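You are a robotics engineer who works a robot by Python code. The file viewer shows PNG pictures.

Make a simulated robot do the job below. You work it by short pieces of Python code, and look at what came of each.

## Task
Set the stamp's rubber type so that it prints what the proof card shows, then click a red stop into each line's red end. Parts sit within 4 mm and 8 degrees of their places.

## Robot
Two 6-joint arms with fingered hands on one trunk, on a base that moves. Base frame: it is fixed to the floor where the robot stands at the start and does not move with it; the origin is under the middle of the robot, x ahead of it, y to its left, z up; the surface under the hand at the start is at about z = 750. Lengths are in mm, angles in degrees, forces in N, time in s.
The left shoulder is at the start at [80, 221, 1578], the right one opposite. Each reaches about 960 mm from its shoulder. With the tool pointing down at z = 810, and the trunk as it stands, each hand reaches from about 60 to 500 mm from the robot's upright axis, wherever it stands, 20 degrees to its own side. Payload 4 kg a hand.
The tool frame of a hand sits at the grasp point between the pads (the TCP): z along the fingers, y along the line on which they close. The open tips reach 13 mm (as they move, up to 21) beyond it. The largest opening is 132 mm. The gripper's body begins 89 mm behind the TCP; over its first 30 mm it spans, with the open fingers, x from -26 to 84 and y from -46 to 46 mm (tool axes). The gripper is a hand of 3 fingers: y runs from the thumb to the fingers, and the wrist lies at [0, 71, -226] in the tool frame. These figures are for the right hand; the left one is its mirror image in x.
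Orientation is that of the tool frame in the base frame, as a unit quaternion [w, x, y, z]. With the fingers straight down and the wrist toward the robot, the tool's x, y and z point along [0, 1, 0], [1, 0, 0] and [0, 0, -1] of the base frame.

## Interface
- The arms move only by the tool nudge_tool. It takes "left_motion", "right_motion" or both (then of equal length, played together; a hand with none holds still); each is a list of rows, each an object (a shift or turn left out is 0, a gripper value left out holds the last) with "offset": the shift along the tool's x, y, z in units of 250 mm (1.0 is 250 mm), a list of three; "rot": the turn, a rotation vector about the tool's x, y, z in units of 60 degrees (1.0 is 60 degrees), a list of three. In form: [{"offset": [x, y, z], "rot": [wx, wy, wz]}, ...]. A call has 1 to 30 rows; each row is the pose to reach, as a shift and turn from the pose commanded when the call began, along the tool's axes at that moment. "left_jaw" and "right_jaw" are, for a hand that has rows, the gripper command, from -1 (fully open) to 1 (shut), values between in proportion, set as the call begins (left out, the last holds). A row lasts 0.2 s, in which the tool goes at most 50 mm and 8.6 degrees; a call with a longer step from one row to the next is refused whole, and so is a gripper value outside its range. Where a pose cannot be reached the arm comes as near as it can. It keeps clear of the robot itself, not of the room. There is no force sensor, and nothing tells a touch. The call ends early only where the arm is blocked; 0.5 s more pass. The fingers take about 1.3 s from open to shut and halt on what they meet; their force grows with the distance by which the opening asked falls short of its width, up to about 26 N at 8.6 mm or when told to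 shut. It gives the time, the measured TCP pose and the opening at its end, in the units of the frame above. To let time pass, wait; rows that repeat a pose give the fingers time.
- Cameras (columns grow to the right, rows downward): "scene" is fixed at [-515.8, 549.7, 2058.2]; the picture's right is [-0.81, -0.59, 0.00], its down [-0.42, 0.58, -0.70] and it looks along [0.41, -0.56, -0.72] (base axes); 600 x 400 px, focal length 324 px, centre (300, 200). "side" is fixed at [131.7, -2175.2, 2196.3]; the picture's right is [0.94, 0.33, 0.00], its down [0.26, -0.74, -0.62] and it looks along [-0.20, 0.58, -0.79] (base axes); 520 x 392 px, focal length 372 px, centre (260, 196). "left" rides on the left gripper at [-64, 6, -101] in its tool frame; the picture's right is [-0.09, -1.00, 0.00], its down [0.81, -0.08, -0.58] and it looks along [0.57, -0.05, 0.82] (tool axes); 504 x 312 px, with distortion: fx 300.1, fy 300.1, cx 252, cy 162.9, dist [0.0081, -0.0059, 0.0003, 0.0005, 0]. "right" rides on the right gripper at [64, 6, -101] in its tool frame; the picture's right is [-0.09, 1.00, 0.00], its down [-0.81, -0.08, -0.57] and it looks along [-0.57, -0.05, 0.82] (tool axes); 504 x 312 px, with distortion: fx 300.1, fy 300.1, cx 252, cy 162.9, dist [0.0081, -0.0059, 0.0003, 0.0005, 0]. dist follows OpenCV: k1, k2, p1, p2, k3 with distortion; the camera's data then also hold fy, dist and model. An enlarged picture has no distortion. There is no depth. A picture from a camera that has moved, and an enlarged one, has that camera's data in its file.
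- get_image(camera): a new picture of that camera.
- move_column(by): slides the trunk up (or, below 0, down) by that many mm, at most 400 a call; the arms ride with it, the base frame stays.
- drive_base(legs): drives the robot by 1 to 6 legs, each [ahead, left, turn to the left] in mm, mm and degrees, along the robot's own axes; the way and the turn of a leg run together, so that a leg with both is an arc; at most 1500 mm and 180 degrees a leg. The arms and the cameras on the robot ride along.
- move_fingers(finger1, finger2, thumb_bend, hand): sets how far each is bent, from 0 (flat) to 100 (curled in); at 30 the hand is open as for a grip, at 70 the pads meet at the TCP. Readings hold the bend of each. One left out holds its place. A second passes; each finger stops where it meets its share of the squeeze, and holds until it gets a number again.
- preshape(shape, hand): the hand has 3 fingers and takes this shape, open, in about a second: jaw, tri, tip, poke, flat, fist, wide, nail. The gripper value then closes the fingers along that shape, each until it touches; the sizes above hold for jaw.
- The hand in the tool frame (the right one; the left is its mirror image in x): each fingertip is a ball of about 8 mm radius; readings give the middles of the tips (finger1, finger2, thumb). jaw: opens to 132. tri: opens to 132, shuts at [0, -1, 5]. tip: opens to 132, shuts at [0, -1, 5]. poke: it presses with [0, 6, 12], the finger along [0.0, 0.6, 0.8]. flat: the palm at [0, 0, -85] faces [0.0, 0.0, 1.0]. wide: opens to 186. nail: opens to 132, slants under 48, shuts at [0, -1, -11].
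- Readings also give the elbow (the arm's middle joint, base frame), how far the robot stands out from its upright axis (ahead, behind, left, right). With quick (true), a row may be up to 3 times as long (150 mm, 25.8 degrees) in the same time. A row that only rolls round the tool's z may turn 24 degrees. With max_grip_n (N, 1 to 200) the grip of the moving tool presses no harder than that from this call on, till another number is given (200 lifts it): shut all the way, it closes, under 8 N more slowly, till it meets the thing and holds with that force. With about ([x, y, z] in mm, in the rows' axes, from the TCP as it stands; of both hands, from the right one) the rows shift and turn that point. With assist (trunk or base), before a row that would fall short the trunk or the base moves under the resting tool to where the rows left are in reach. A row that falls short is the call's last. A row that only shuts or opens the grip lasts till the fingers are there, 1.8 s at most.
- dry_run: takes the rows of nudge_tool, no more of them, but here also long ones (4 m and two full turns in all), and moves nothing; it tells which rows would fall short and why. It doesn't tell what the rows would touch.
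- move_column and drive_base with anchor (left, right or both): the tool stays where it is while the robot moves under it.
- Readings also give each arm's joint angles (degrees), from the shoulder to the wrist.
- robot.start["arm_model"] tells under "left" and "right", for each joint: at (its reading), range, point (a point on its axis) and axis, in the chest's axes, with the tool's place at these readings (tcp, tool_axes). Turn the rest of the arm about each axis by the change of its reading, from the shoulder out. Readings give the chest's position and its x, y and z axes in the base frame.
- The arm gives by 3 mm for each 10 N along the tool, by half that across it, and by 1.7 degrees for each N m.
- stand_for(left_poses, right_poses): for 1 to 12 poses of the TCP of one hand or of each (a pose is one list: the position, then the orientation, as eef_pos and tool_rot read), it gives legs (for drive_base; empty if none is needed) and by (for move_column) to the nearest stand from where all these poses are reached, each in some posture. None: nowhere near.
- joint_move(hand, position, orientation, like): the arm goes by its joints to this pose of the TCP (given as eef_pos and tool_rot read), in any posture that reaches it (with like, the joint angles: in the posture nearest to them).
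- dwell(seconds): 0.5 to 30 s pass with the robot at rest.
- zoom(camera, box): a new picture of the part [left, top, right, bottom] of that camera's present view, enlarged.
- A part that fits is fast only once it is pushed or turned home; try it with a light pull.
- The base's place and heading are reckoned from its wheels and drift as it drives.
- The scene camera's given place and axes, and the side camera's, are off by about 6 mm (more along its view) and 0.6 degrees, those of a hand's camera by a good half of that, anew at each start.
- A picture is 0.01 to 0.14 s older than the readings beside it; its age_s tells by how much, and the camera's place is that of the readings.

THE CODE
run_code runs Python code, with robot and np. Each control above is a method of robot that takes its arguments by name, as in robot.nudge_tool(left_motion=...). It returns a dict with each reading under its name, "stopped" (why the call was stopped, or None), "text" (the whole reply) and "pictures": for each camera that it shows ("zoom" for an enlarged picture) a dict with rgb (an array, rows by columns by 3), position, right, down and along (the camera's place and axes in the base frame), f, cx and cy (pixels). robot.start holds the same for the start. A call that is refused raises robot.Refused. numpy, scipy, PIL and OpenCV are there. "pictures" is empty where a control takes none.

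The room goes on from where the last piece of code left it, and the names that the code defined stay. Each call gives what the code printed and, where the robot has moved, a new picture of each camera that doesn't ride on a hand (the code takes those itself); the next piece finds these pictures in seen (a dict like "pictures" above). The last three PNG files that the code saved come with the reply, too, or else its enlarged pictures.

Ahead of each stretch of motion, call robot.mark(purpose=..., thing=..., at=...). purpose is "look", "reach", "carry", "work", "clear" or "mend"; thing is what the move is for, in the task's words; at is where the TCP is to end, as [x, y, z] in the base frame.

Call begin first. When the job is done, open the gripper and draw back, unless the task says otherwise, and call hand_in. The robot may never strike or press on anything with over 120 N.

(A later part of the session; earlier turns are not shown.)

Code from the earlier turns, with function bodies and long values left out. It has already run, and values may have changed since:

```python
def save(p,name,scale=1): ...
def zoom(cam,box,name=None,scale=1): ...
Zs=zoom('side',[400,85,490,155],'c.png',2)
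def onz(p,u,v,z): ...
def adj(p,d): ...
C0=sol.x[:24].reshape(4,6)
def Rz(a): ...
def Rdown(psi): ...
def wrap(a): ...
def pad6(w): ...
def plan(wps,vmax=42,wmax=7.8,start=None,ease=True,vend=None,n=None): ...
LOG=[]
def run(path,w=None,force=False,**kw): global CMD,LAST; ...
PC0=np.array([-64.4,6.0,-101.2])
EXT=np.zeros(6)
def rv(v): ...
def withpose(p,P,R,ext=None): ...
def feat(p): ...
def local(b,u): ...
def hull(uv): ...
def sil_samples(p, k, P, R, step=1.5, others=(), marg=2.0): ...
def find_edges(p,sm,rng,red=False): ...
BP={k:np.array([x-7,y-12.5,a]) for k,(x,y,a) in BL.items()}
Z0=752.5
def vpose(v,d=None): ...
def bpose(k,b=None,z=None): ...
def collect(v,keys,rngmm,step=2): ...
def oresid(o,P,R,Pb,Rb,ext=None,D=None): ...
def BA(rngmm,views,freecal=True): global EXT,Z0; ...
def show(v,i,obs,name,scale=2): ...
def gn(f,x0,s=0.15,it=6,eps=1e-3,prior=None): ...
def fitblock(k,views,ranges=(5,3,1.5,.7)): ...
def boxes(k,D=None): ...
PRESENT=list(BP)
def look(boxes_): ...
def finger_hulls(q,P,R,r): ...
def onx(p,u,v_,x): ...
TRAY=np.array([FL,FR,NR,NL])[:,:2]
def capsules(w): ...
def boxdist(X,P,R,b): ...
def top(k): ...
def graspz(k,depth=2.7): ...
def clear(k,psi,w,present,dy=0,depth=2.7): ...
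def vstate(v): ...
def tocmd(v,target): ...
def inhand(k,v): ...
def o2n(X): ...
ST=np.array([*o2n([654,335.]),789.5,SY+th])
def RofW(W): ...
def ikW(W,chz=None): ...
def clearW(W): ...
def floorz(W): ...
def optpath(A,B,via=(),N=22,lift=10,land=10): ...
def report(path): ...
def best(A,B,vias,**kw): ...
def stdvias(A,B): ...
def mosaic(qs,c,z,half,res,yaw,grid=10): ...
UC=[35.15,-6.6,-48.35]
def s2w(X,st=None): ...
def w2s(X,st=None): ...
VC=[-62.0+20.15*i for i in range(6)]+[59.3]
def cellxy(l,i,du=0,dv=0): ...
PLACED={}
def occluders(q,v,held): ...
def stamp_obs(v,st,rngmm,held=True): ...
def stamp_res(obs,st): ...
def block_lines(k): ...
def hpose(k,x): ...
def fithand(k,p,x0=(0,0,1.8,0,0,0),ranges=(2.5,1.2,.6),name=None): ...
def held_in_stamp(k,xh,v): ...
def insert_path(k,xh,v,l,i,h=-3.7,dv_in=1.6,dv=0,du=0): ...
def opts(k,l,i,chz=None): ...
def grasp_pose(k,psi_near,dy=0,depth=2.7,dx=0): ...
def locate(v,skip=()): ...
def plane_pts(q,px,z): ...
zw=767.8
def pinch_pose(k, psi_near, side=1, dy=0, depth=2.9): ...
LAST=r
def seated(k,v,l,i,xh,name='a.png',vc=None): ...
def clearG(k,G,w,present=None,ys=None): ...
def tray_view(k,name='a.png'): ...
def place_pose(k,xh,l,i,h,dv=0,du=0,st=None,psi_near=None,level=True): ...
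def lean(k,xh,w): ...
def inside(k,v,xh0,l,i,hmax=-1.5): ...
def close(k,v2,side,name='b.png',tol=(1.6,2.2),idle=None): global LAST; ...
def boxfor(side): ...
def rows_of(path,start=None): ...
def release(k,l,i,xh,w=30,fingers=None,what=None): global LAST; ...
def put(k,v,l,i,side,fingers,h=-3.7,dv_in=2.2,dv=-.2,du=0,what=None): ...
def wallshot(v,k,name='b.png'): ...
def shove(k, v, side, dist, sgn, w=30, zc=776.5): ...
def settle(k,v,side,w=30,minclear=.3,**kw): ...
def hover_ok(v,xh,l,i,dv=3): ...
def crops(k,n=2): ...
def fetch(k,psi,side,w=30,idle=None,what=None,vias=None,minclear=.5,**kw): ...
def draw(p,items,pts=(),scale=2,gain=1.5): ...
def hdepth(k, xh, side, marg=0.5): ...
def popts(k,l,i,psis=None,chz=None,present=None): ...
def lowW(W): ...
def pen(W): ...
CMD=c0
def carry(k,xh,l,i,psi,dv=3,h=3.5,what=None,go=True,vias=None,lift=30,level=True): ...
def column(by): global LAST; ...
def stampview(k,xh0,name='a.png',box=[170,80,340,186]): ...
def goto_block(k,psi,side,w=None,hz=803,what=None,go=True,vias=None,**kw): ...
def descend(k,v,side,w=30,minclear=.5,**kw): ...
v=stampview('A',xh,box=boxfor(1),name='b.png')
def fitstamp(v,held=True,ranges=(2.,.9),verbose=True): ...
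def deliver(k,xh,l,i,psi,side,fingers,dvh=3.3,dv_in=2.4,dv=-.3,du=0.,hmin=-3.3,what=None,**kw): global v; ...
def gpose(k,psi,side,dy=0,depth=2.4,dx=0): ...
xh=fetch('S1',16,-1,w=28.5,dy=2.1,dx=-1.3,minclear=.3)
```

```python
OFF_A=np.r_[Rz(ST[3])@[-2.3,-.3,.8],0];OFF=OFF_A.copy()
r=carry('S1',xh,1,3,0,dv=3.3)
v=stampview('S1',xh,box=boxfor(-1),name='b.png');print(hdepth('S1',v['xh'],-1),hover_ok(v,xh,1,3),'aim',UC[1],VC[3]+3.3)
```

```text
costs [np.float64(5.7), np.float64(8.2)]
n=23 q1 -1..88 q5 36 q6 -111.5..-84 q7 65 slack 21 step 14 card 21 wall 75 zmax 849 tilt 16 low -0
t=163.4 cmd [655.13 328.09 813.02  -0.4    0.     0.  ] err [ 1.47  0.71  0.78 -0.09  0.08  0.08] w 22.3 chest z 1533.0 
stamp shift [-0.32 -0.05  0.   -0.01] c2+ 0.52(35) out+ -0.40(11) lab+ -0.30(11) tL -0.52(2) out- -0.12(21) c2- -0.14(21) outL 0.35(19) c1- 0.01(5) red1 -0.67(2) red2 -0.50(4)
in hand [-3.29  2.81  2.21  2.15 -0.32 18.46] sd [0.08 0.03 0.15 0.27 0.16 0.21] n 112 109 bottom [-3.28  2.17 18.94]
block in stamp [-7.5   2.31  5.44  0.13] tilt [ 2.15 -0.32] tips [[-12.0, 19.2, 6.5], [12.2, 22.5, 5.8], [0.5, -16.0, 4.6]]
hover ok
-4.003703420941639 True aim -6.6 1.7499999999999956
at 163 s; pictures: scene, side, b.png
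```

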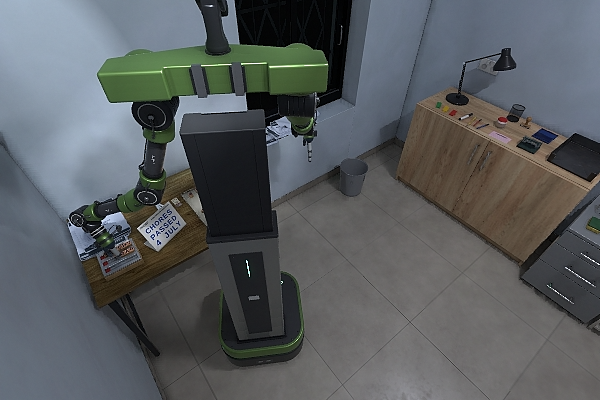

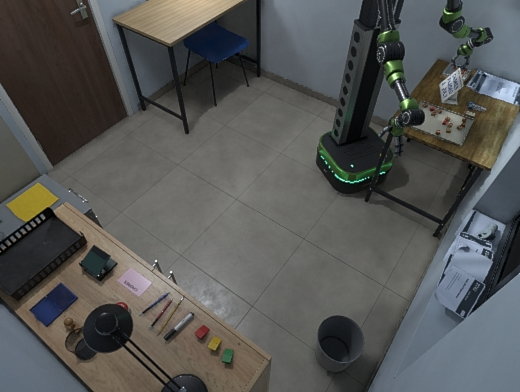

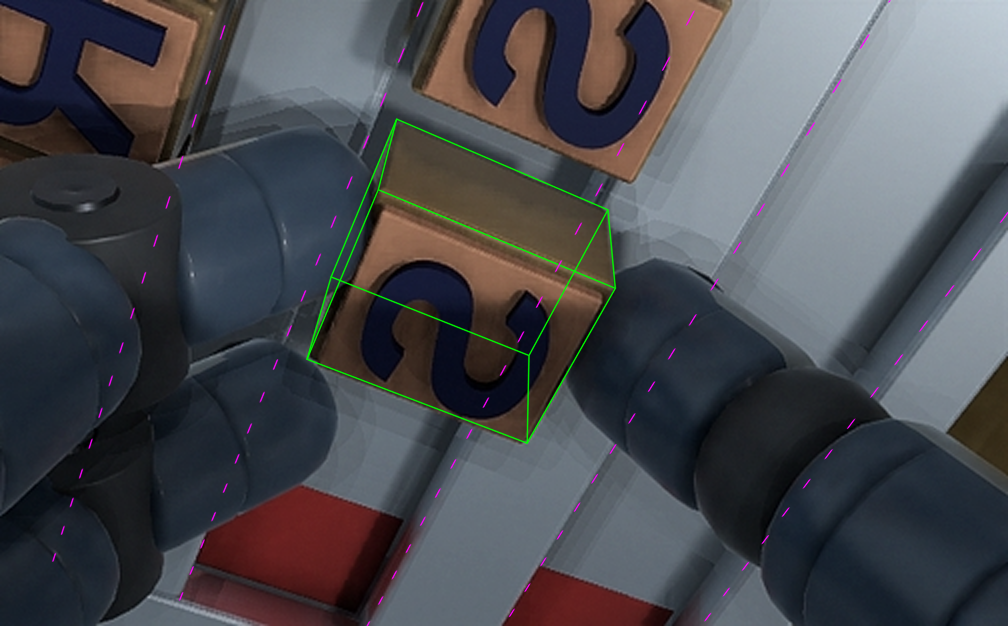

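```python
def insert_path(k,xh,v,l,i,h=-3.7,dv_in=1.6,dv=0,du=0):
    T=lambda h_,dv_:tocmd(v,place_pose(k,xh,l,i,h_,dv=dv_,du=du,st=v['st']))
    return np.array([T(max(1.8,v['b'][2]-2.2),dv_in),T(0.6,dv_in),T(-1.5,dv_in*.8+dv*.2),T(h+.4,dv_in*.3+dv*.7),T(h,dv)])
b=put('S1',v,1,3,-1,dict(thumb_bend=61),h=-3.0,dv_in=2.2,dv=-.3,du=.1)
```

```text
t=164.8 cmd [654.07 323.84 804.49  -0.55  -1.95  -0.03] err [0.13 1.96 1.61 0.06 0.   0.2 ] w 22.0 chest z 1533.0 
stamp shift [-1.03 -0.05 -0.04 -0.01] c2+ 0.45(33) out+ -0.57(11) lab+ -0.47(10) tL -0.21(2) out- -0.07(19) c2- -0.17(19) outL 0.43(19) c1- -0.08(5) red1 -0.55(4) red2 -0.40(4)
in hand [-3.61  3.14  1.7   4.14 -1.53 18.04] sd [0.1  0.03 0.16 0.39 0.29 0.27] n 83 77 bottom [-3.86  1.88 18.39]
block in stamp [-7.24 -1.37 -2.89  0.5 ] tilt [ 4.14 -1.53] tips [[-12.0, 19.2, 6.5], [12.2, 22.5, 5.8], [0.5, -16.0, 4.6]]
inside [-7.24 -1.37 -2.89  0.5 ] aim -6.6 -1.5500000000000043
[[-12.4, 18.9, 6.9], [12.2, 22.5, 5.8], [0.1, -26.4, 4.0]] [63.0, 61.0, 60.0]
in hand [-2.09  1.69  5.01  5.44 -0.37 14.81] sd [0.14 0.03 0.23 0.38 0.41 0.32] n 79 61 bottom [-1.99  0.11 21.68]
seated S1 [-8.99 -0.82 -6.8   3.76] tilt [ 5.44 -0.37] | on the floor: [-9.09 -0.55 -7.3   3.76] aim -6.6 -1.5500000000000043
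at 166 s; pictures: scene, side, a.png
```

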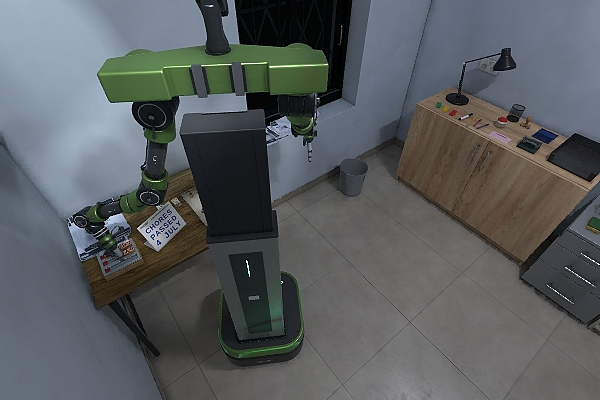

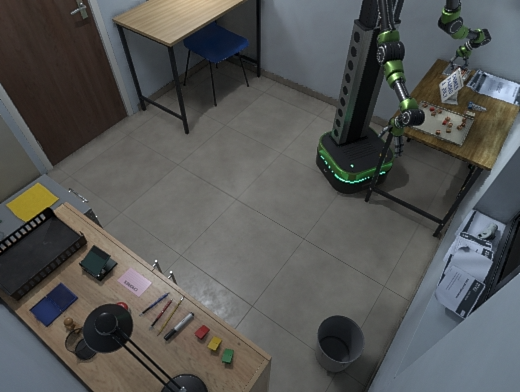

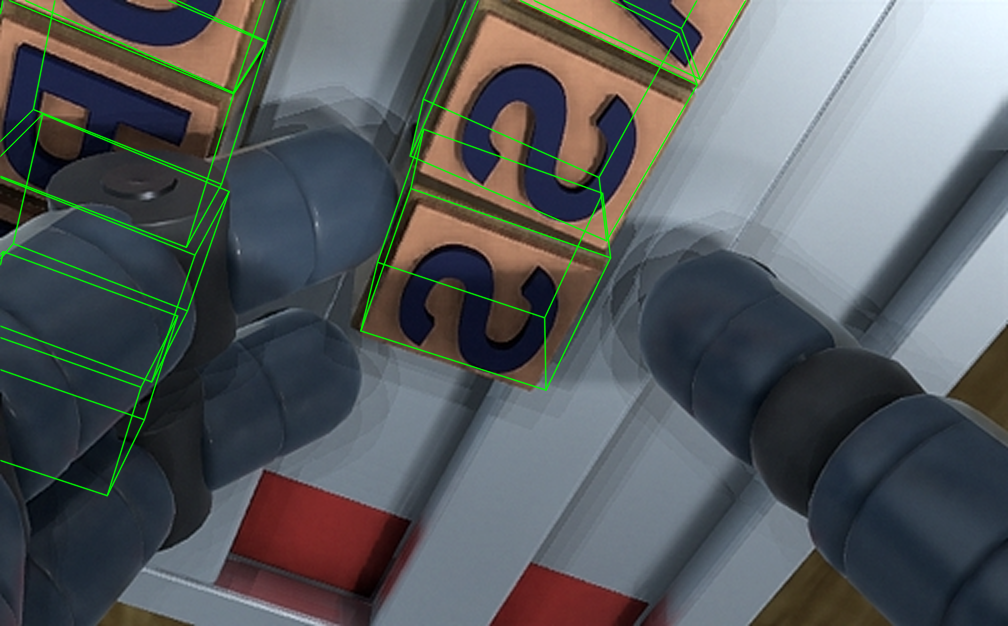

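```python
PLACED['S1']=np.array([-6.8,-1.6,-7.3,0]);OFF=np.zeros(4)
b0=BP['E2'].copy()
for d_ in (10,13,16):
    BP['E2'][:2]=b0[:2]-Rz(b0[2])[:2,0]*d_;print(d_,clearG('E2',gpose('E2',43,1,dy=2.5),30))
BP['E2']=b0
goto_block('E2',43,1)
v=tray_view('E2');print(v['ok']);wallshot(v,'E2')
def stampshot(name='c.png'):
    z=zoom('scene',[98,236,146,272]);save(z,name,1.5);return z
Zq=stampshot()
```

```text
10 [(29.0, 'r3', 8.8), (11.3, 'r3', 6.1), (-0.4, 'wall', 2.0)]
13 [(27.1, 'r3', 8.8), (9.0, 'r3', 6.1), (2.2, 'wall', 2.0)]
16 [(25.2, 'r3', 8.8), (6.8, 'r3', 6.1), (4.8, 'wall', 2.0)]
costs [np.float64(11.0), np.float64(11.0)]
n=23 q1 -23..87 q5 41 q6 -111.5..-62 q7 101 slack 62 step 15 card 21 wall 81 zmax 936 tilt 25 low 40
t=171.5 cmd [ 417.48 -295.23  803.     42.91    0.      0.  ] err [ 0.42 -0.87  1.3  -0.05 -0.1   0.05] w 30.5 chest z 1531.9 
located [-0.03  0.02 -0.    0.55 -0.78  0.43] sd [0.16 0.15 0.37] n 42 37 ['E2']
E2 edges 39 moved [ 0.1  -0.08  0.46] at [ 413.13 -291.12 -117.92]
False
at 171 s; pictures: scene, side, a.png, b.png, c.png
```

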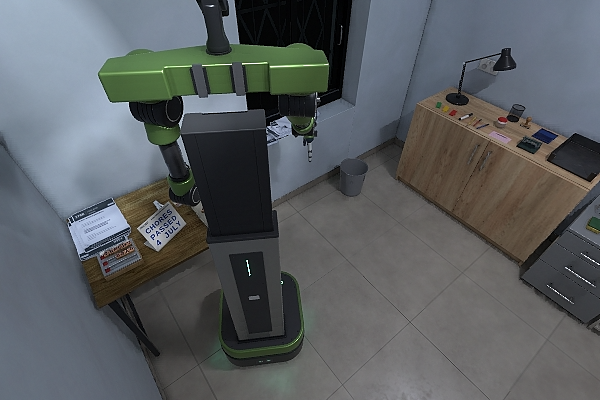

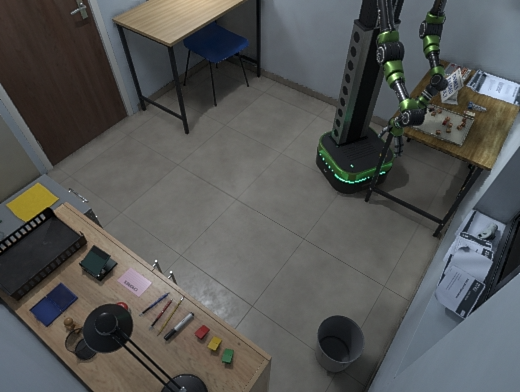

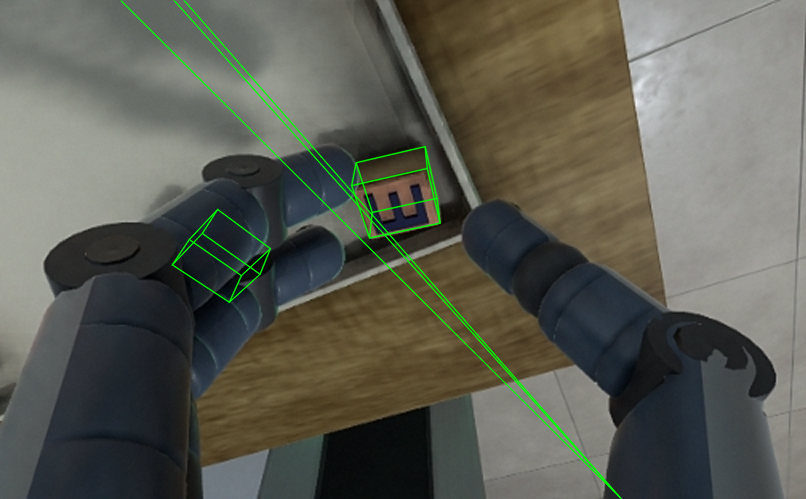

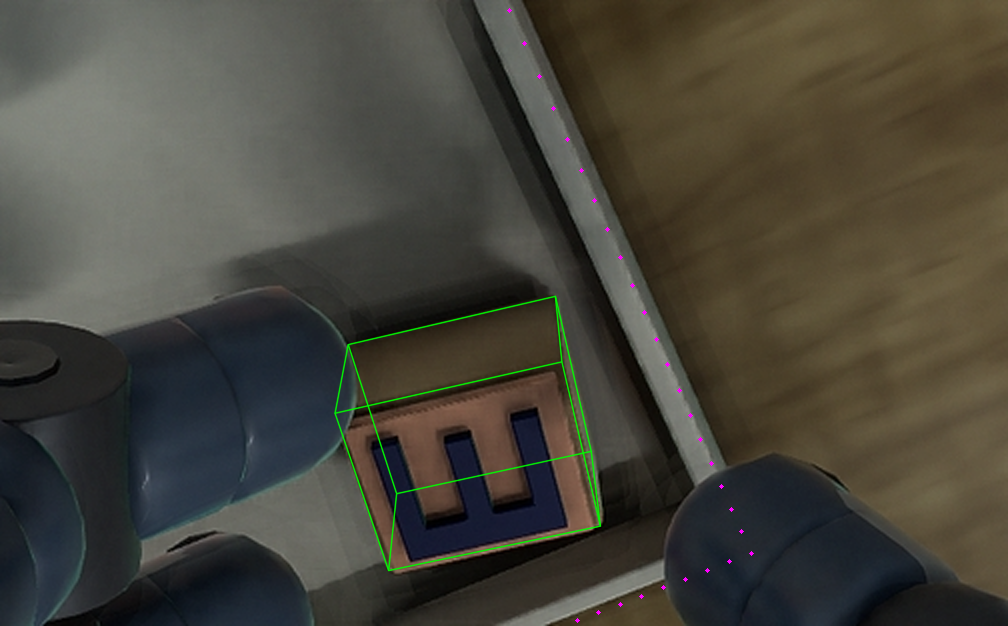

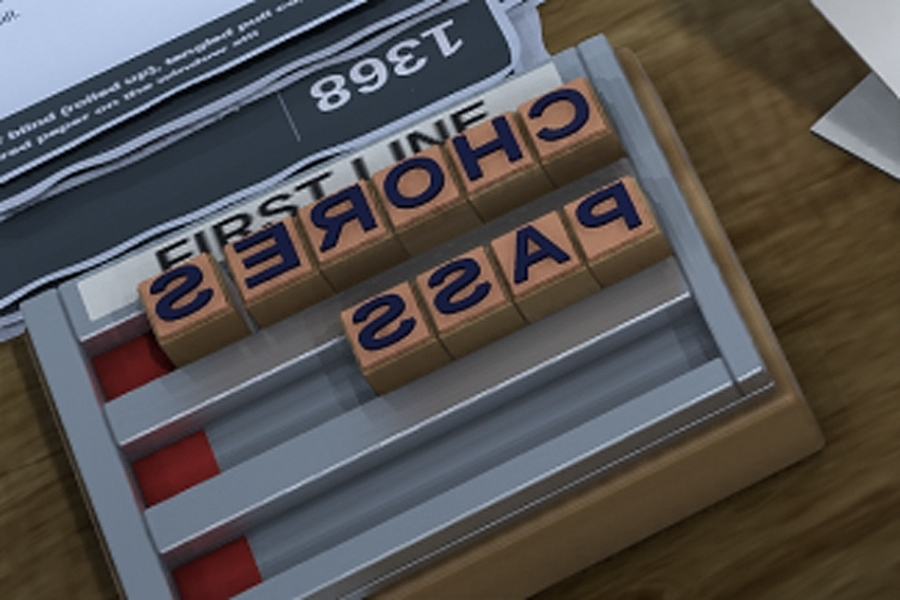

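```python
v=shove('E2',v,1,15,-1,zc=776.9)
for dy in (0,1.5,2.8): print(dy,clearG('E2',gpose('E2',CMD[3],1,dy=dy),30))
```

```text
t=174.3 cmd [ 426.06 -276.27  780.02   43.37    0.      0.  ] err [-0.46  1.07  0.98  0.11 -0.12  0.3 ] w 27.9 chest z 1531.9 
in hand [  2.9   -3.92   6.62  -3.34   0.17 -16.11] sd [0.23 0.09 0.31 1.18 0.99 0.55] n 36 19 bottom [ 3.08 -2.97 23.33]
[ 420.35 -275.9  -120.43] (18, array([0.07, 0.06, 0.57])) [ 420.56 -275.61 -118.13] [(24.7, 'r3', 7.3), (6.9, 'r3', 3.7), (4.0, 'wall', 4.4)]
0 [(24.7, 'r3', 7.3), (6.9, 'r3', 3.7), (4.0, 'wall', 4.4)]
1.5 [(24.2, 'r3', 8.2), (6.1, 'r3', 5.2), (5.1, 'wall', 3.0)]
2.8 [(23.7, 'r3', 9.0), (5.3, 'r3', 6.4), (6.1, 'wall', 1.8)]
at 174 s; pictures: scene, side, a.png
```

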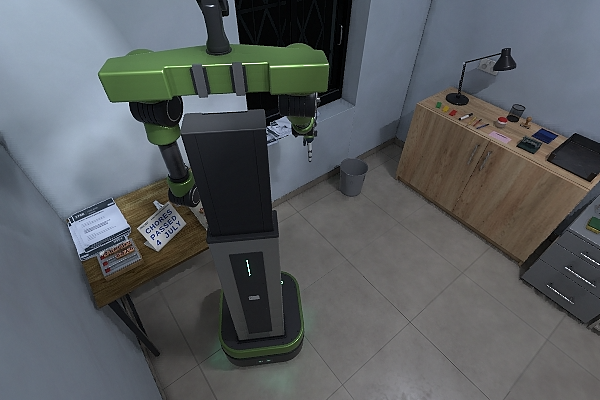

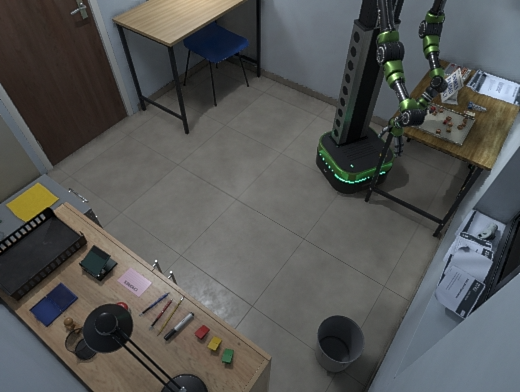

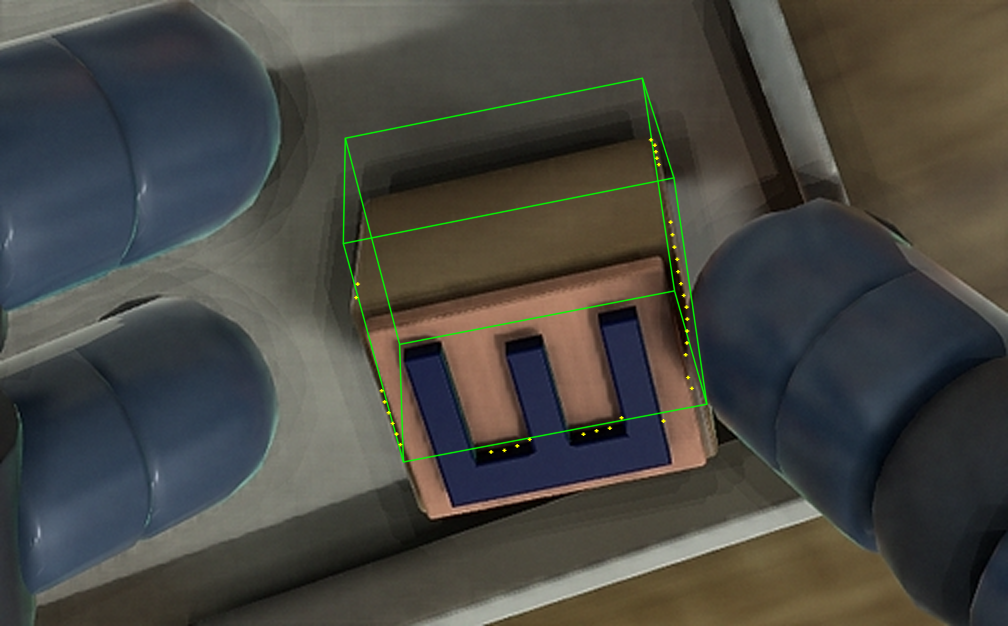

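```python
import io,contextlib,re
def multifit(k,p,x0,name=None,spread=(-4,-2,0,2,4)):
    out=[]
    for dx in spread:
        s_=io.StringIO()
        try:
            with contextlib.redirect_stdout(s_): x=fithand(k,p,np.array(x0)+[dx,0,0,0,0,0],(3,1.5,.8,.5))
            out.append((int(re.search(r' n \d+ (\d+)',s_.getvalue()).group(1)),x))
        except Exception as e: pass
    n,x=max(out,key=lambda o:o[0]);x[2:5]=[x0[2],0,0];return fithand(k,p,x,(1.5,.8,.5),name=name)
def setBP(k,v,x):
    P,R=vpose(v);x=x.copy();c=x[:3]-(PC0+EXT[3:]);x[:3]+=c/c[2]*(P[2]-Z0-top(k)-x[2])*.6
    BP[k]=np.r_[(R@x[:3]+P)[:2],BP[k][2]+(vstate(v)[3]-x[5]-BP[k][2]+90)%180-90]
x=multifit('E2',v['z'][0],[6,-4,6.4,0,0,-17],'a.png');setBP('E2',v,x);print(BP['E2'])
v2=settle('E2',v,1,dy=2.2);xh=close('E2',v2,1)
```

```text
in hand [  6.92  -4.88   5.08  -0.25   0.18 -19.16] sd [0.09 0.03 0.15 0.37 0.18 0.28] n 110 98 bottom [ 6.99 -4.81 21.82]
[ 416.47 -273.31 -117.39]
clearance [(20.1, 'r3', 8.6), (3.3, 'r3', 5.8), (6.5, 'wall', 2.3)]
t=175.6 cmd [ 423.23 -276.66  775.36   43.83    0.      0.  ] err [-0.43 -2.14  4.94 -0.09  0.47 -0.07] w 29.0 chest z 1532.5 
in hand [  5.92  -1.71   3.12   1.03   0.44 -19.93] sd [0.1  0.03 0.15 0.42 0.18 0.28] n 107 91 bottom [ 5.99 -2.03 19.86]
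before closing [  5.58  -1.68   2.62   1.03   0.44 -19.93] want [ 6.1 -2.6  2.4]
[[-12.6, 22.7, 5.5], [11.5, 13.9, 5.3], [-0.3, -22.5, 3.2]] [61.0, 66.0, 61.0]
in hand [  7.69   0.47   2.75  -1.66   0.57 -19.79] sd [0.12 0.08 0.19 1.06 0.26 0.63] n 60 56 bottom [ 7.93  0.91 19.49]
at 177 s; pictures: scene, side, a.png, b.png
```

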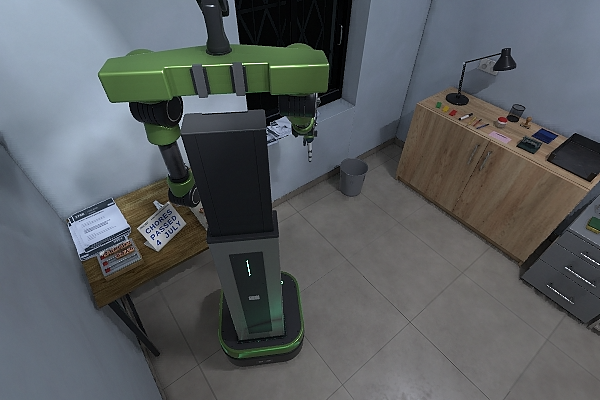

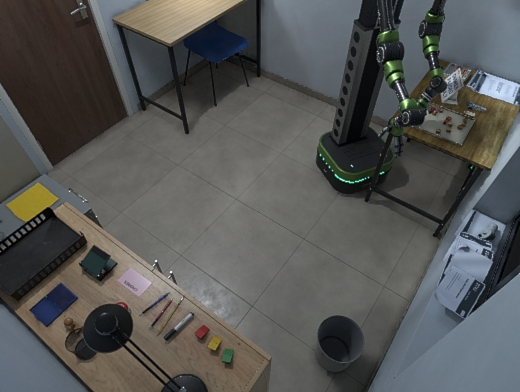

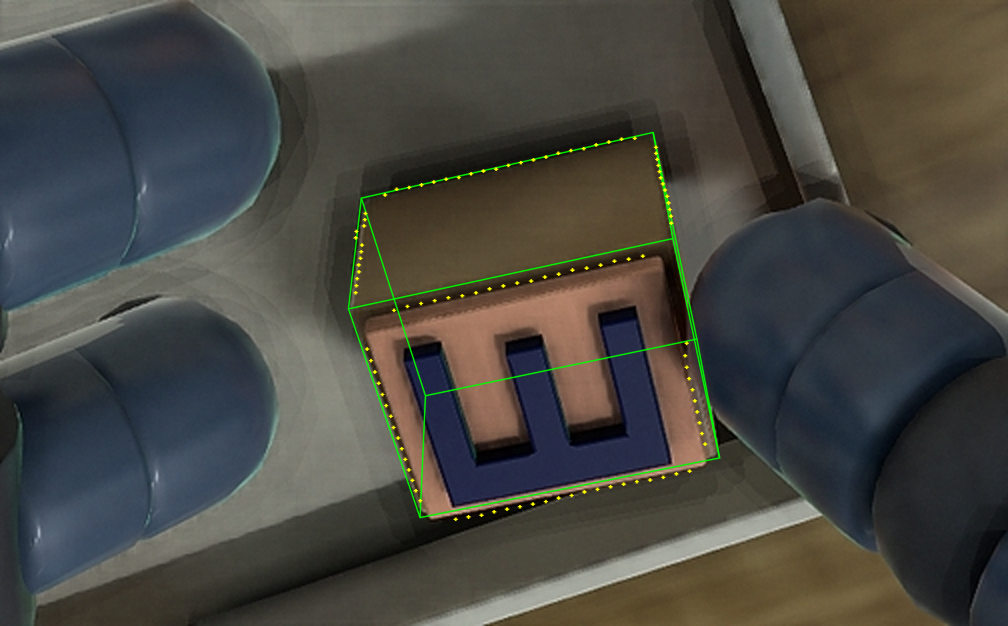

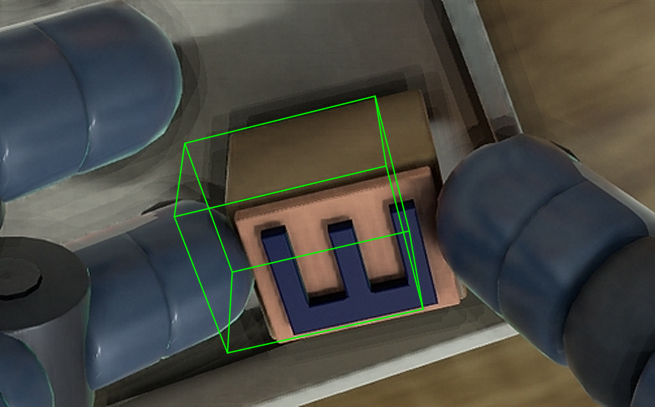

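```python
print(LAST['left_eef_pos'],CMD,LAST['left_bend'])
v=look([boxfor(1),[230,40,470,189],[0,0,252,156],[252,0,504,156]]);print(v['P'],v['full']['position'])
save(v['full'],'a.png',1.6)
Zs5=zoom('side',[400,85,490,155]);save(Zs5,'b.png',2)
x=multifit('E2',v['z'][0],[6.5,-4.5,2.7,0,0,-19],'c.png')
```

```text
[422.4, -279.2, 779.8] [ 423.23 -276.66  775.36   43.83    0.      0.  ] [61.0, 66.0, 61.0]
[ 422.61 -279.29  779.37] [ 472.1 -321.1  880.2]
in hand [  6.09  -4.67   3.26  -0.06   0.26 -20.58] sd [0.1  0.03 0.15 0.38 0.18 0.26] n 105 86 bottom [ 6.17 -4.66 20.  ]
at 177 s; pictures: a.png, b.png, c.png
```

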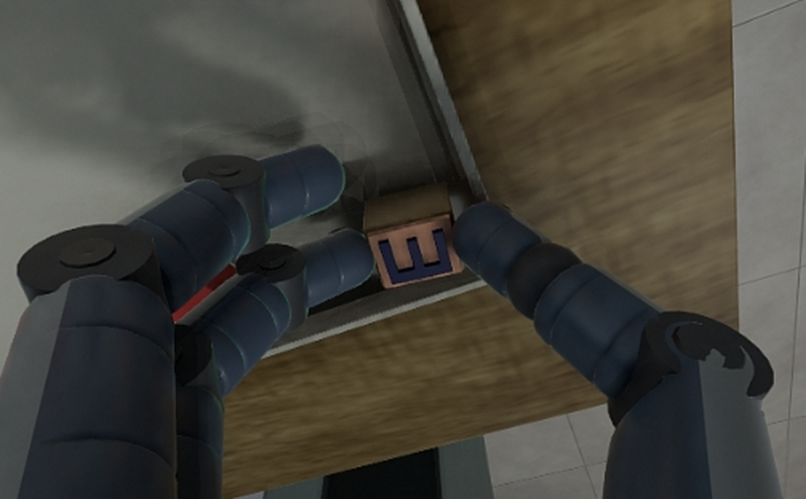

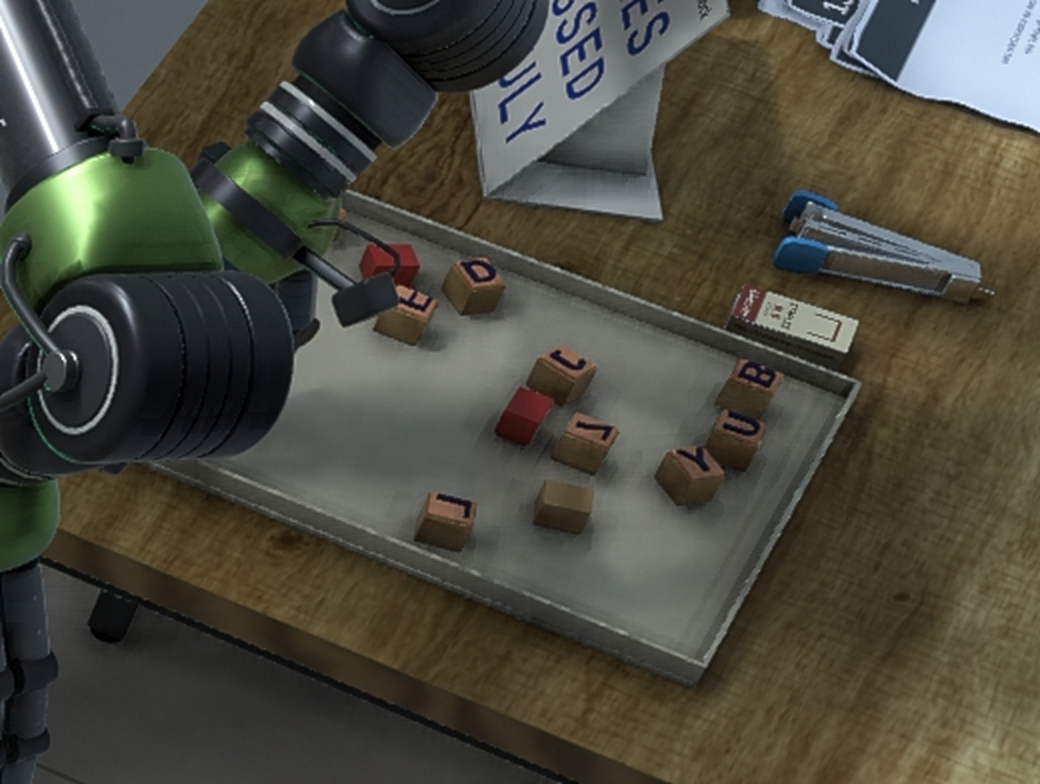

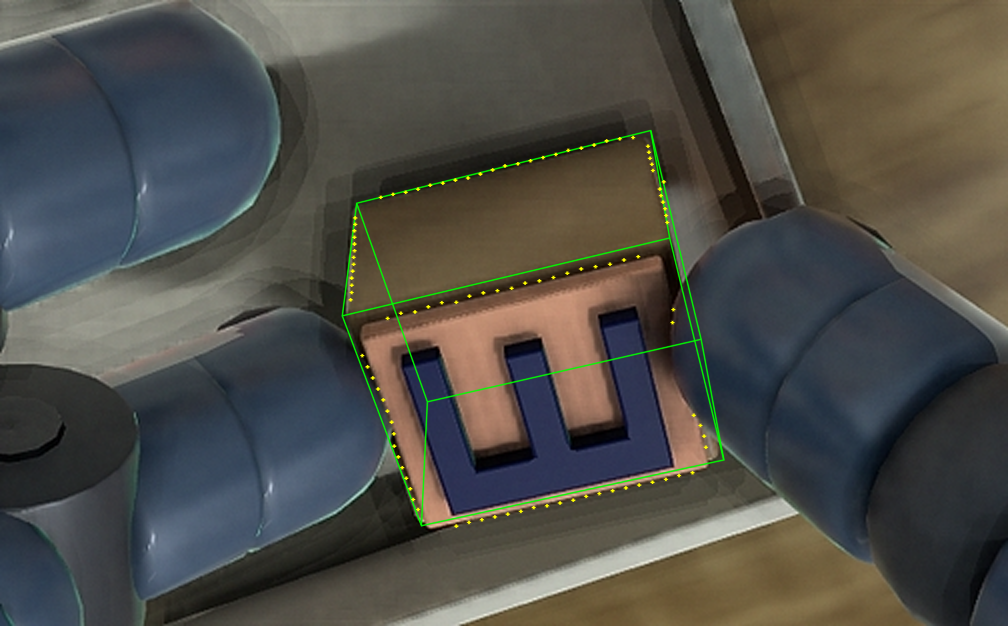

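```python
robot.mark(purpose='mend',thing='letter E, thumb resting on the tray wall',at=[429,-265,785])
ax=Rz(CMD[3]+18.7)[:,0]
P1=CMD+[0,-1,9.5,0,0,0];P2=P1+np.r_[ax*13,0,0,0]
r=run(np.r_[plan([P1],vmax=4),plan([P2],start=P1,vmax=7)]);print(r['left_fingertips'],r['left_bend'])
v=look([boxfor(1),[0,0,252,156],[252,0,504,156],[110,150,380,312]])
x=multifit('E2',v['z'][0],[6.1,-4,3.5,0,0,-20],'a.png')
```

```text
t=179.8 cmd [ 429.23 -266.12  784.86   43.83    0.      0.  ] err [-1.23 -0.28  0.84  0.01 -0.04 -0.11] w 31.9 chest z 1532.0 
[[-12.6, 22.7, 5.5], [12.2, 11.8, 4.4], [-0.1, -22.2, 4.7]] [61.0, 69.0, 61.0]
in hand [  4.59  -6.26   4.22   1.17   1.3  -23.05] sd [0.16 0.07 0.31 0.44 0.2  0.33] n 71 55 bottom [ 4.89 -6.67 20.95]
at 180 s; pictures: scene, side, a.png
```

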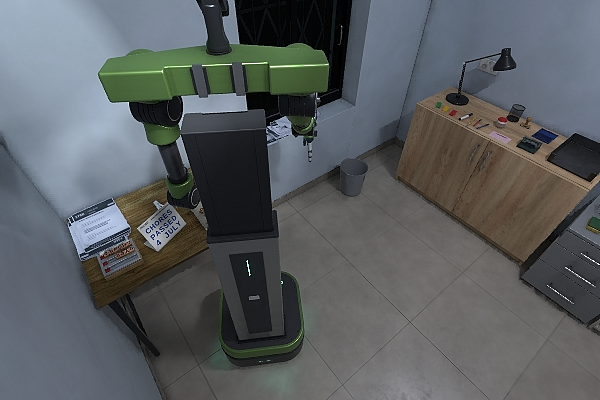

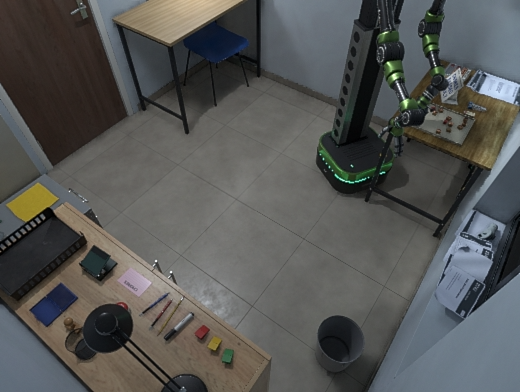

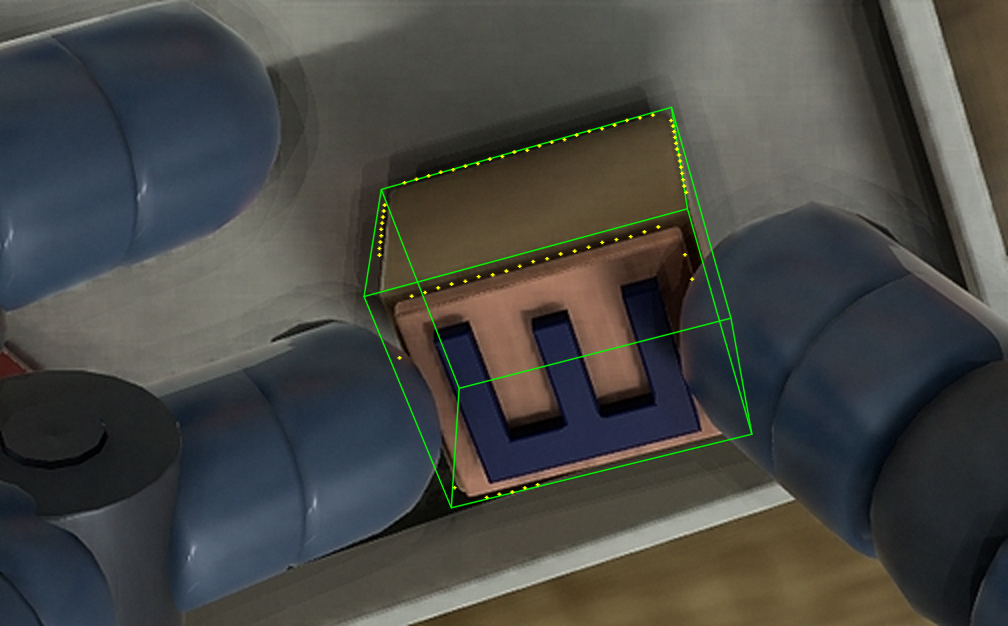

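```python
robot.mark(purpose='mend',thing='letter E, to be pinched anew',at=[float(a) for a in CMD[:3]])
r=run(CMD[None],w=31,force=True)
v=look([boxfor(1),[0,0,252,156],[252,0,504,156],[110,150,380,312],[150,30,360,160]])
for z_ in (7,9,11): x=multifit('E2',v['z'][0],[7,-5.5,z_,0,0,-21],'a.png',spread=(-2,0,2))
# the tray's shift, from the side camera
za=adj(Zs,C0[1]);zb=adj(Zs5,C0[1])
pr={'D':((464,279),(479,271),775),'J':((556,365),(567,362),775),'7':((585,437),(594,430),775),'B':((746,376),(757,374),775),'U':((732,428),(741,424),775),'L':((451,516),(453,505),775),'Y':((690,464),(696,461),775),'farR':((702,676),(701,668),763),'farL':((848,382),(861,383),763)}
A_=o2n([onz(za,a[0]/2,a[1]/2,z)[:2] for a,b,z in pr.values()]);B_=o2n([onz(zb,b[0]/2,b[1]/2,z)[:2] for a,b,z in pr.values()])
a_=A_-A_.mean(0);b_=B_-B_.mean(0);th2=np.degrees(np.arctan2((a_[:,0]*b_[:,1]-a_[:,1]*b_[:,0]).sum(),(a_*b_).sum()));R2=Rz(th2)[:2,:2];t2=B_.mean(0)-R2@A_.mean(0)
print('tray turned',th2,'res',np.abs(A_@R2.T+t2-B_).max(),'corner shifts',TRAY@R2.T+t2-TRAY)
save(v['full'],'b.png',1.6)
```

```text
t=180.4 cmd [ 429.23 -266.12  784.86   43.83    0.      0.  ] err [-1.13 -0.28  0.74  0.01 -0.04 -0.11] w 29.9 chest z 1532.0 
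in hand [  6.67  -7.     8.04   0.17   0.39 -23.31] sd [0.1  0.03 0.16 0.41 0.19 0.28] n 105 91 bottom [ 6.77 -7.07 24.78]
in hand [  7.11  -7.01   8.75   0.77   0.03 -23.22] sd [0.1  0.03 0.16 0.4  0.2  0.28] n 111 92 bottom [ 7.08 -7.23 25.49]
in hand [  7.83  -7.04   9.89   1.84  -0.68 -23.03] sd [0.12 0.03 0.19 0.36 0.22 0.28] n 107 97 bottom [ 7.53 -7.52 26.63]
tray turned -1.799567873346525 res 2.4445591280671692 corner shifts [[ 6.9   2.12]
 [-1.16  4.53]
 [ 1.75 14.13]
 [ 9.8  11.68]]
at 180 s; pictures: scene, side, a.png, b.png
```

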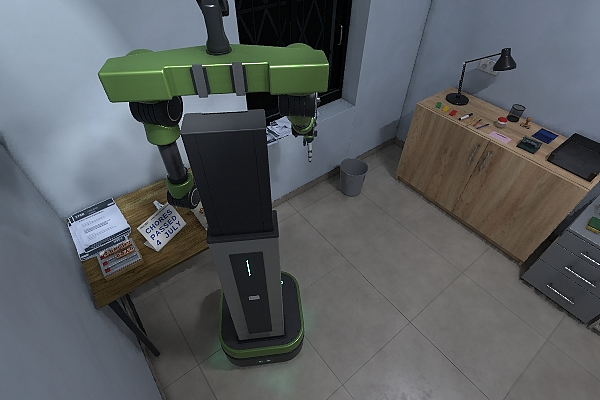

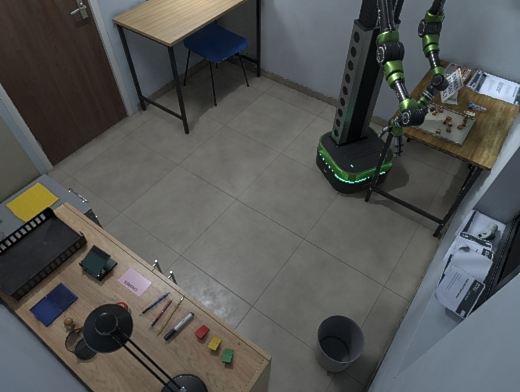

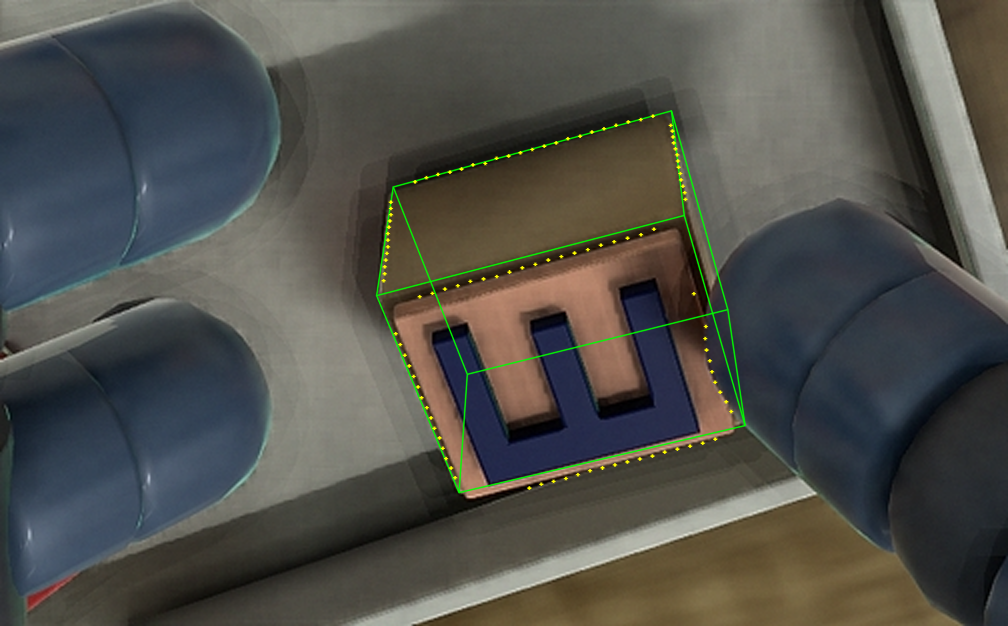

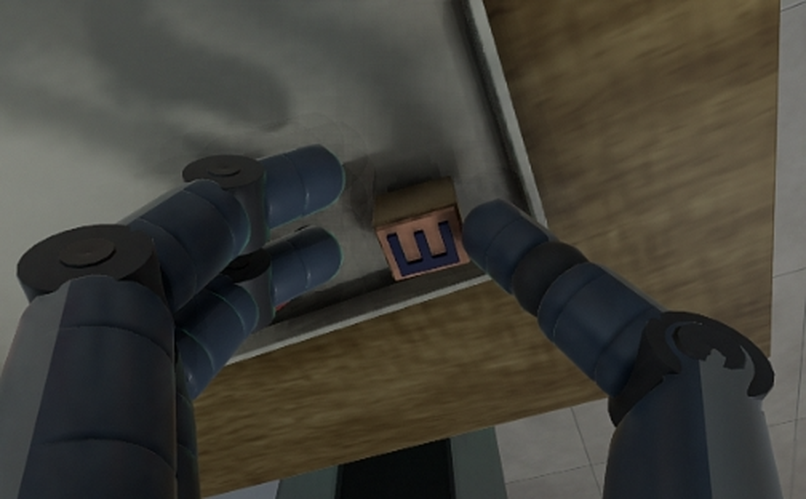

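```python
TRAY=TRAY@R2.T+t2
for k in PRESENT:
    if k!='E2': BP[k]=np.r_[R2@BP[k][:2]+t2,BP[k][2]+th2]
x=fithand('E2',v['z'][0],[7.2,-7,9,0,0,-23.2],(1,.6));c=x[:3]-(PC0+EXT[3:]);x[:3]+=c/c[2]*(9.1-x[2])
P,R=vpose(v);v['d'][5]=Z0+top('E2')+9.1-P[2];P,R=vpose(v);print('height shift',v['d'][5])
BP['E2']=np.r_[(R@x[:3]+P)[:2],wrap(vstate(v)[3]-x[5]+180)];print(BP['E2'])
q=withpose(v['z'][0],P,R)
def dist_to(i,X):
    a,b=TRAY[i],TRAY[(i+1)%4];d=(b-a)/np.linalg.norm(b-a);n=np.array([d[1],-d[0]]);n*=np.sign(n@(TRAY.mean(0)-a));return (X-a)@n
print('right wall inner edge, inside the model line by',dist_to(1,plane_pts(q,[(886,0),(958,250)],zw)),'block',dist_to(1,BP['E2'][:2]))
print('front wall inner edge',dist_to(2,plane_pts(q,[(375,620),(800,478)],zw)),'block',dist_to(2,BP['E2'][:2]))
for dy in (0,1.5,2.5): print(dy,clearG('E2',gpose('E2',CMD[3],1,dy=dy),30))
```

```text
in hand [  7.15  -7.02   8.79   0.99  -0.03 -23.28] sd [0.1  0.03 0.16 0.4  0.2  0.28] n 111 90 bottom [ 7.08 -7.3  25.53]
height shift -1.6815225399153633
[ 418.34 -266.1  -112.87]
right wall inner edge, inside the model line by [4.12 4.51] block 34.44743808140213
front wall inner edge [2.86 3.19] block 25.727037961218073
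0 [(22.2, 'r3', 7.3), (8.0, 'r3', 3.7), (-0.8, 'wall', 4.4)]
1.5 [(21.4, 'r3', 8.2), (7.0, 'r3', 5.2), (0.4, 'wall', 3.0)]
2.5 [(20.9, 'r3', 8.8), (6.4, 'r3', 6.1), (1.2, 'wall', 2.0)]
at 180 s; pictures: none, as the robot has not moved
```

```python
v2=settle('E2',v,1,dy=2.9,depth=2.2)
e=LOG[-1][1]-LOG[-1][0];assert e[2]<2.2,e
xh=close('E2',v2,1)
```

```text
clearance [(20.7, 'r3', 9.1), (6.2, 'r3', 6.5), (1.6, 'wall', 1.7)]
t=181.8 cmd [ 425.82 -267.3   778.36   48.41    0.      0.  ] err [ 1.08  0.7  -0.16 -0.25  0.    0.  ] w 30.0 chest z 1532.0 
in hand [  5.89  -4.26   2.74  -0.32   0.41 -18.33] sd [0.08 0.03 0.13 0.3  0.17 0.23] n 115 104 bottom [ 6.02 -4.19 19.48]
before closing [  5.82  -4.25   2.64  -0.32   0.41 -18.33] want [ 6.1 -3.3  2.6]
[[-12.6, 22.7, 5.5], [11.9, 19.7, 6.6], [-0.1, -17.3, 4.6]] [61.0, 63.0, 67.0]
in hand [  6.62  -0.14   2.15   1.71   0.25 -22.3 ] sd [0.09 0.02 0.14 0.35 0.19 0.25] n 114 94 bottom [ 6.6  -0.64 18.88]
at 183 s; pictures: scene, side, b.png
```

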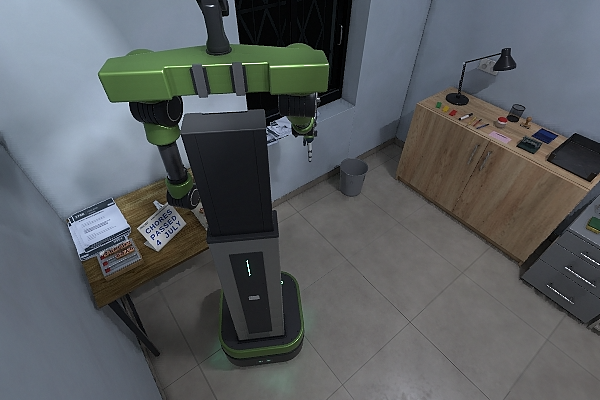

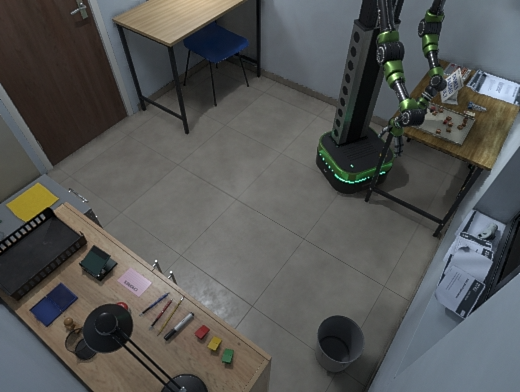

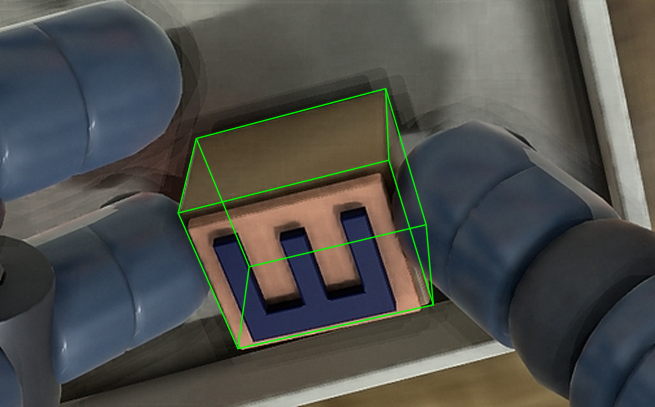

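```python
b=deliver('E2',xh,1,4,142,1,dict(finger2=60),du=-.45,dv=-.6,hmin=-3.6)
```

```text
costs [np.float64(3.9), np.float64(4.0)]
n=22 q1 -20..102 q5 41 q6 -103.8..-60 q7 103 slack 76 step 9 card 23 wall 43 zmax 948 tilt 5 low 18
t=188.8 cmd [670.54 347.9  813.29 138.62  -1.54   0.08] err [ 1.06  0.4   0.51 -0.1   0.01 -0.02] w 26.6 chest z 1532.8 
stamp shift [ 0.43 -0.42 -0.05 -0.01] c2+ 0.02(21) outL 0.24(21) c0- 0.07(4) c1+ -0.06(6) c1- -0.03(4) red1 -0.52(5) out- 0.06(15) c2- 0.16(8) out+ -0.27(14) lab+ -0.30(9) lab- -0.15(14) c0+ 0.25(2) tF -0.77(2) tR -0.68(2) outR -0.03(12)
in hand [  6.96  -0.33   2.58   1.71  -0.61 -22.55] sd [0.12 0.03 0.19 0.3  0.17 0.22] n 95 90 bottom [ 6.69 -0.78 19.31]
block in stamp [-5.58 22.88  4.18  0.11] tilt [ 1.71 -0.61] tips [[-12.6, 22.7, 5.5], [11.9, 19.7, 6.6], [-0.1, -17.3, 4.6]]
h -4.910362887754042
hover ok
t=190.1 cmd [667.71 344.   805.41 138.49  -1.39   0.84] err [ 1.09  0.6   0.79  0.17  0.24 -0.23] w 27.3 chest z 1532.8 
stamp shift [ 0.93 -0.26 -0.07 -0.  ] c1+ 0.02(8) c2+ 0.10(20) outL 0.75(13) c0- 0.03(4) red0 -0.16(8) c1- -0.10(6) red1 -0.06(6) out- 0.04(14) c2- 0.19(10) out+ -0.16(13) lab+ -0.16(3) lab- -0.11(13) c0+ 0.26(2) tF -0.12(2) tR -0.07(2) outR -0.00(11)
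in hand [  6.3   -0.6    2.04   2.78  -1.55 -23.13] sd [0.12 0.03 0.2  0.32 0.18 0.22] n 110 86 bottom [ 5.7  -1.3  18.75]
block in stamp [-6.41 18.64 -3.71  0.85] tilt [ 2.78 -1.55] tips [[-12.6, 22.7, 5.5], [11.5, 17.8, 6.1], [-0.1, -17.3, 4.6]]
inside [-6.41 18.64 -3.71  0.85] aim -6.6 18.599999999999994
[[-12.6, 22.7, 5.5], [12.0, 22.2, 6.1], [-0.1, -17.3, 4.6]] [61.0, 61.0, 66.0]
in hand [  6.03   0.31   3.67   4.12  -1.79 -21.62] sd [0.12 0.03 0.2  0.33 0.17 0.23] n 108 86 bottom [ 5.3  -0.77 20.36]
seated E2 [-7.1  17.54 -5.39 -0.79] tilt [ 4.12 -1.79] | on the floor: [-7.55 16.31 -7.29 -0.79] aim -6.6 18.599999999999994
at 191 s; pictures: scene, side, b.png, a.png
```

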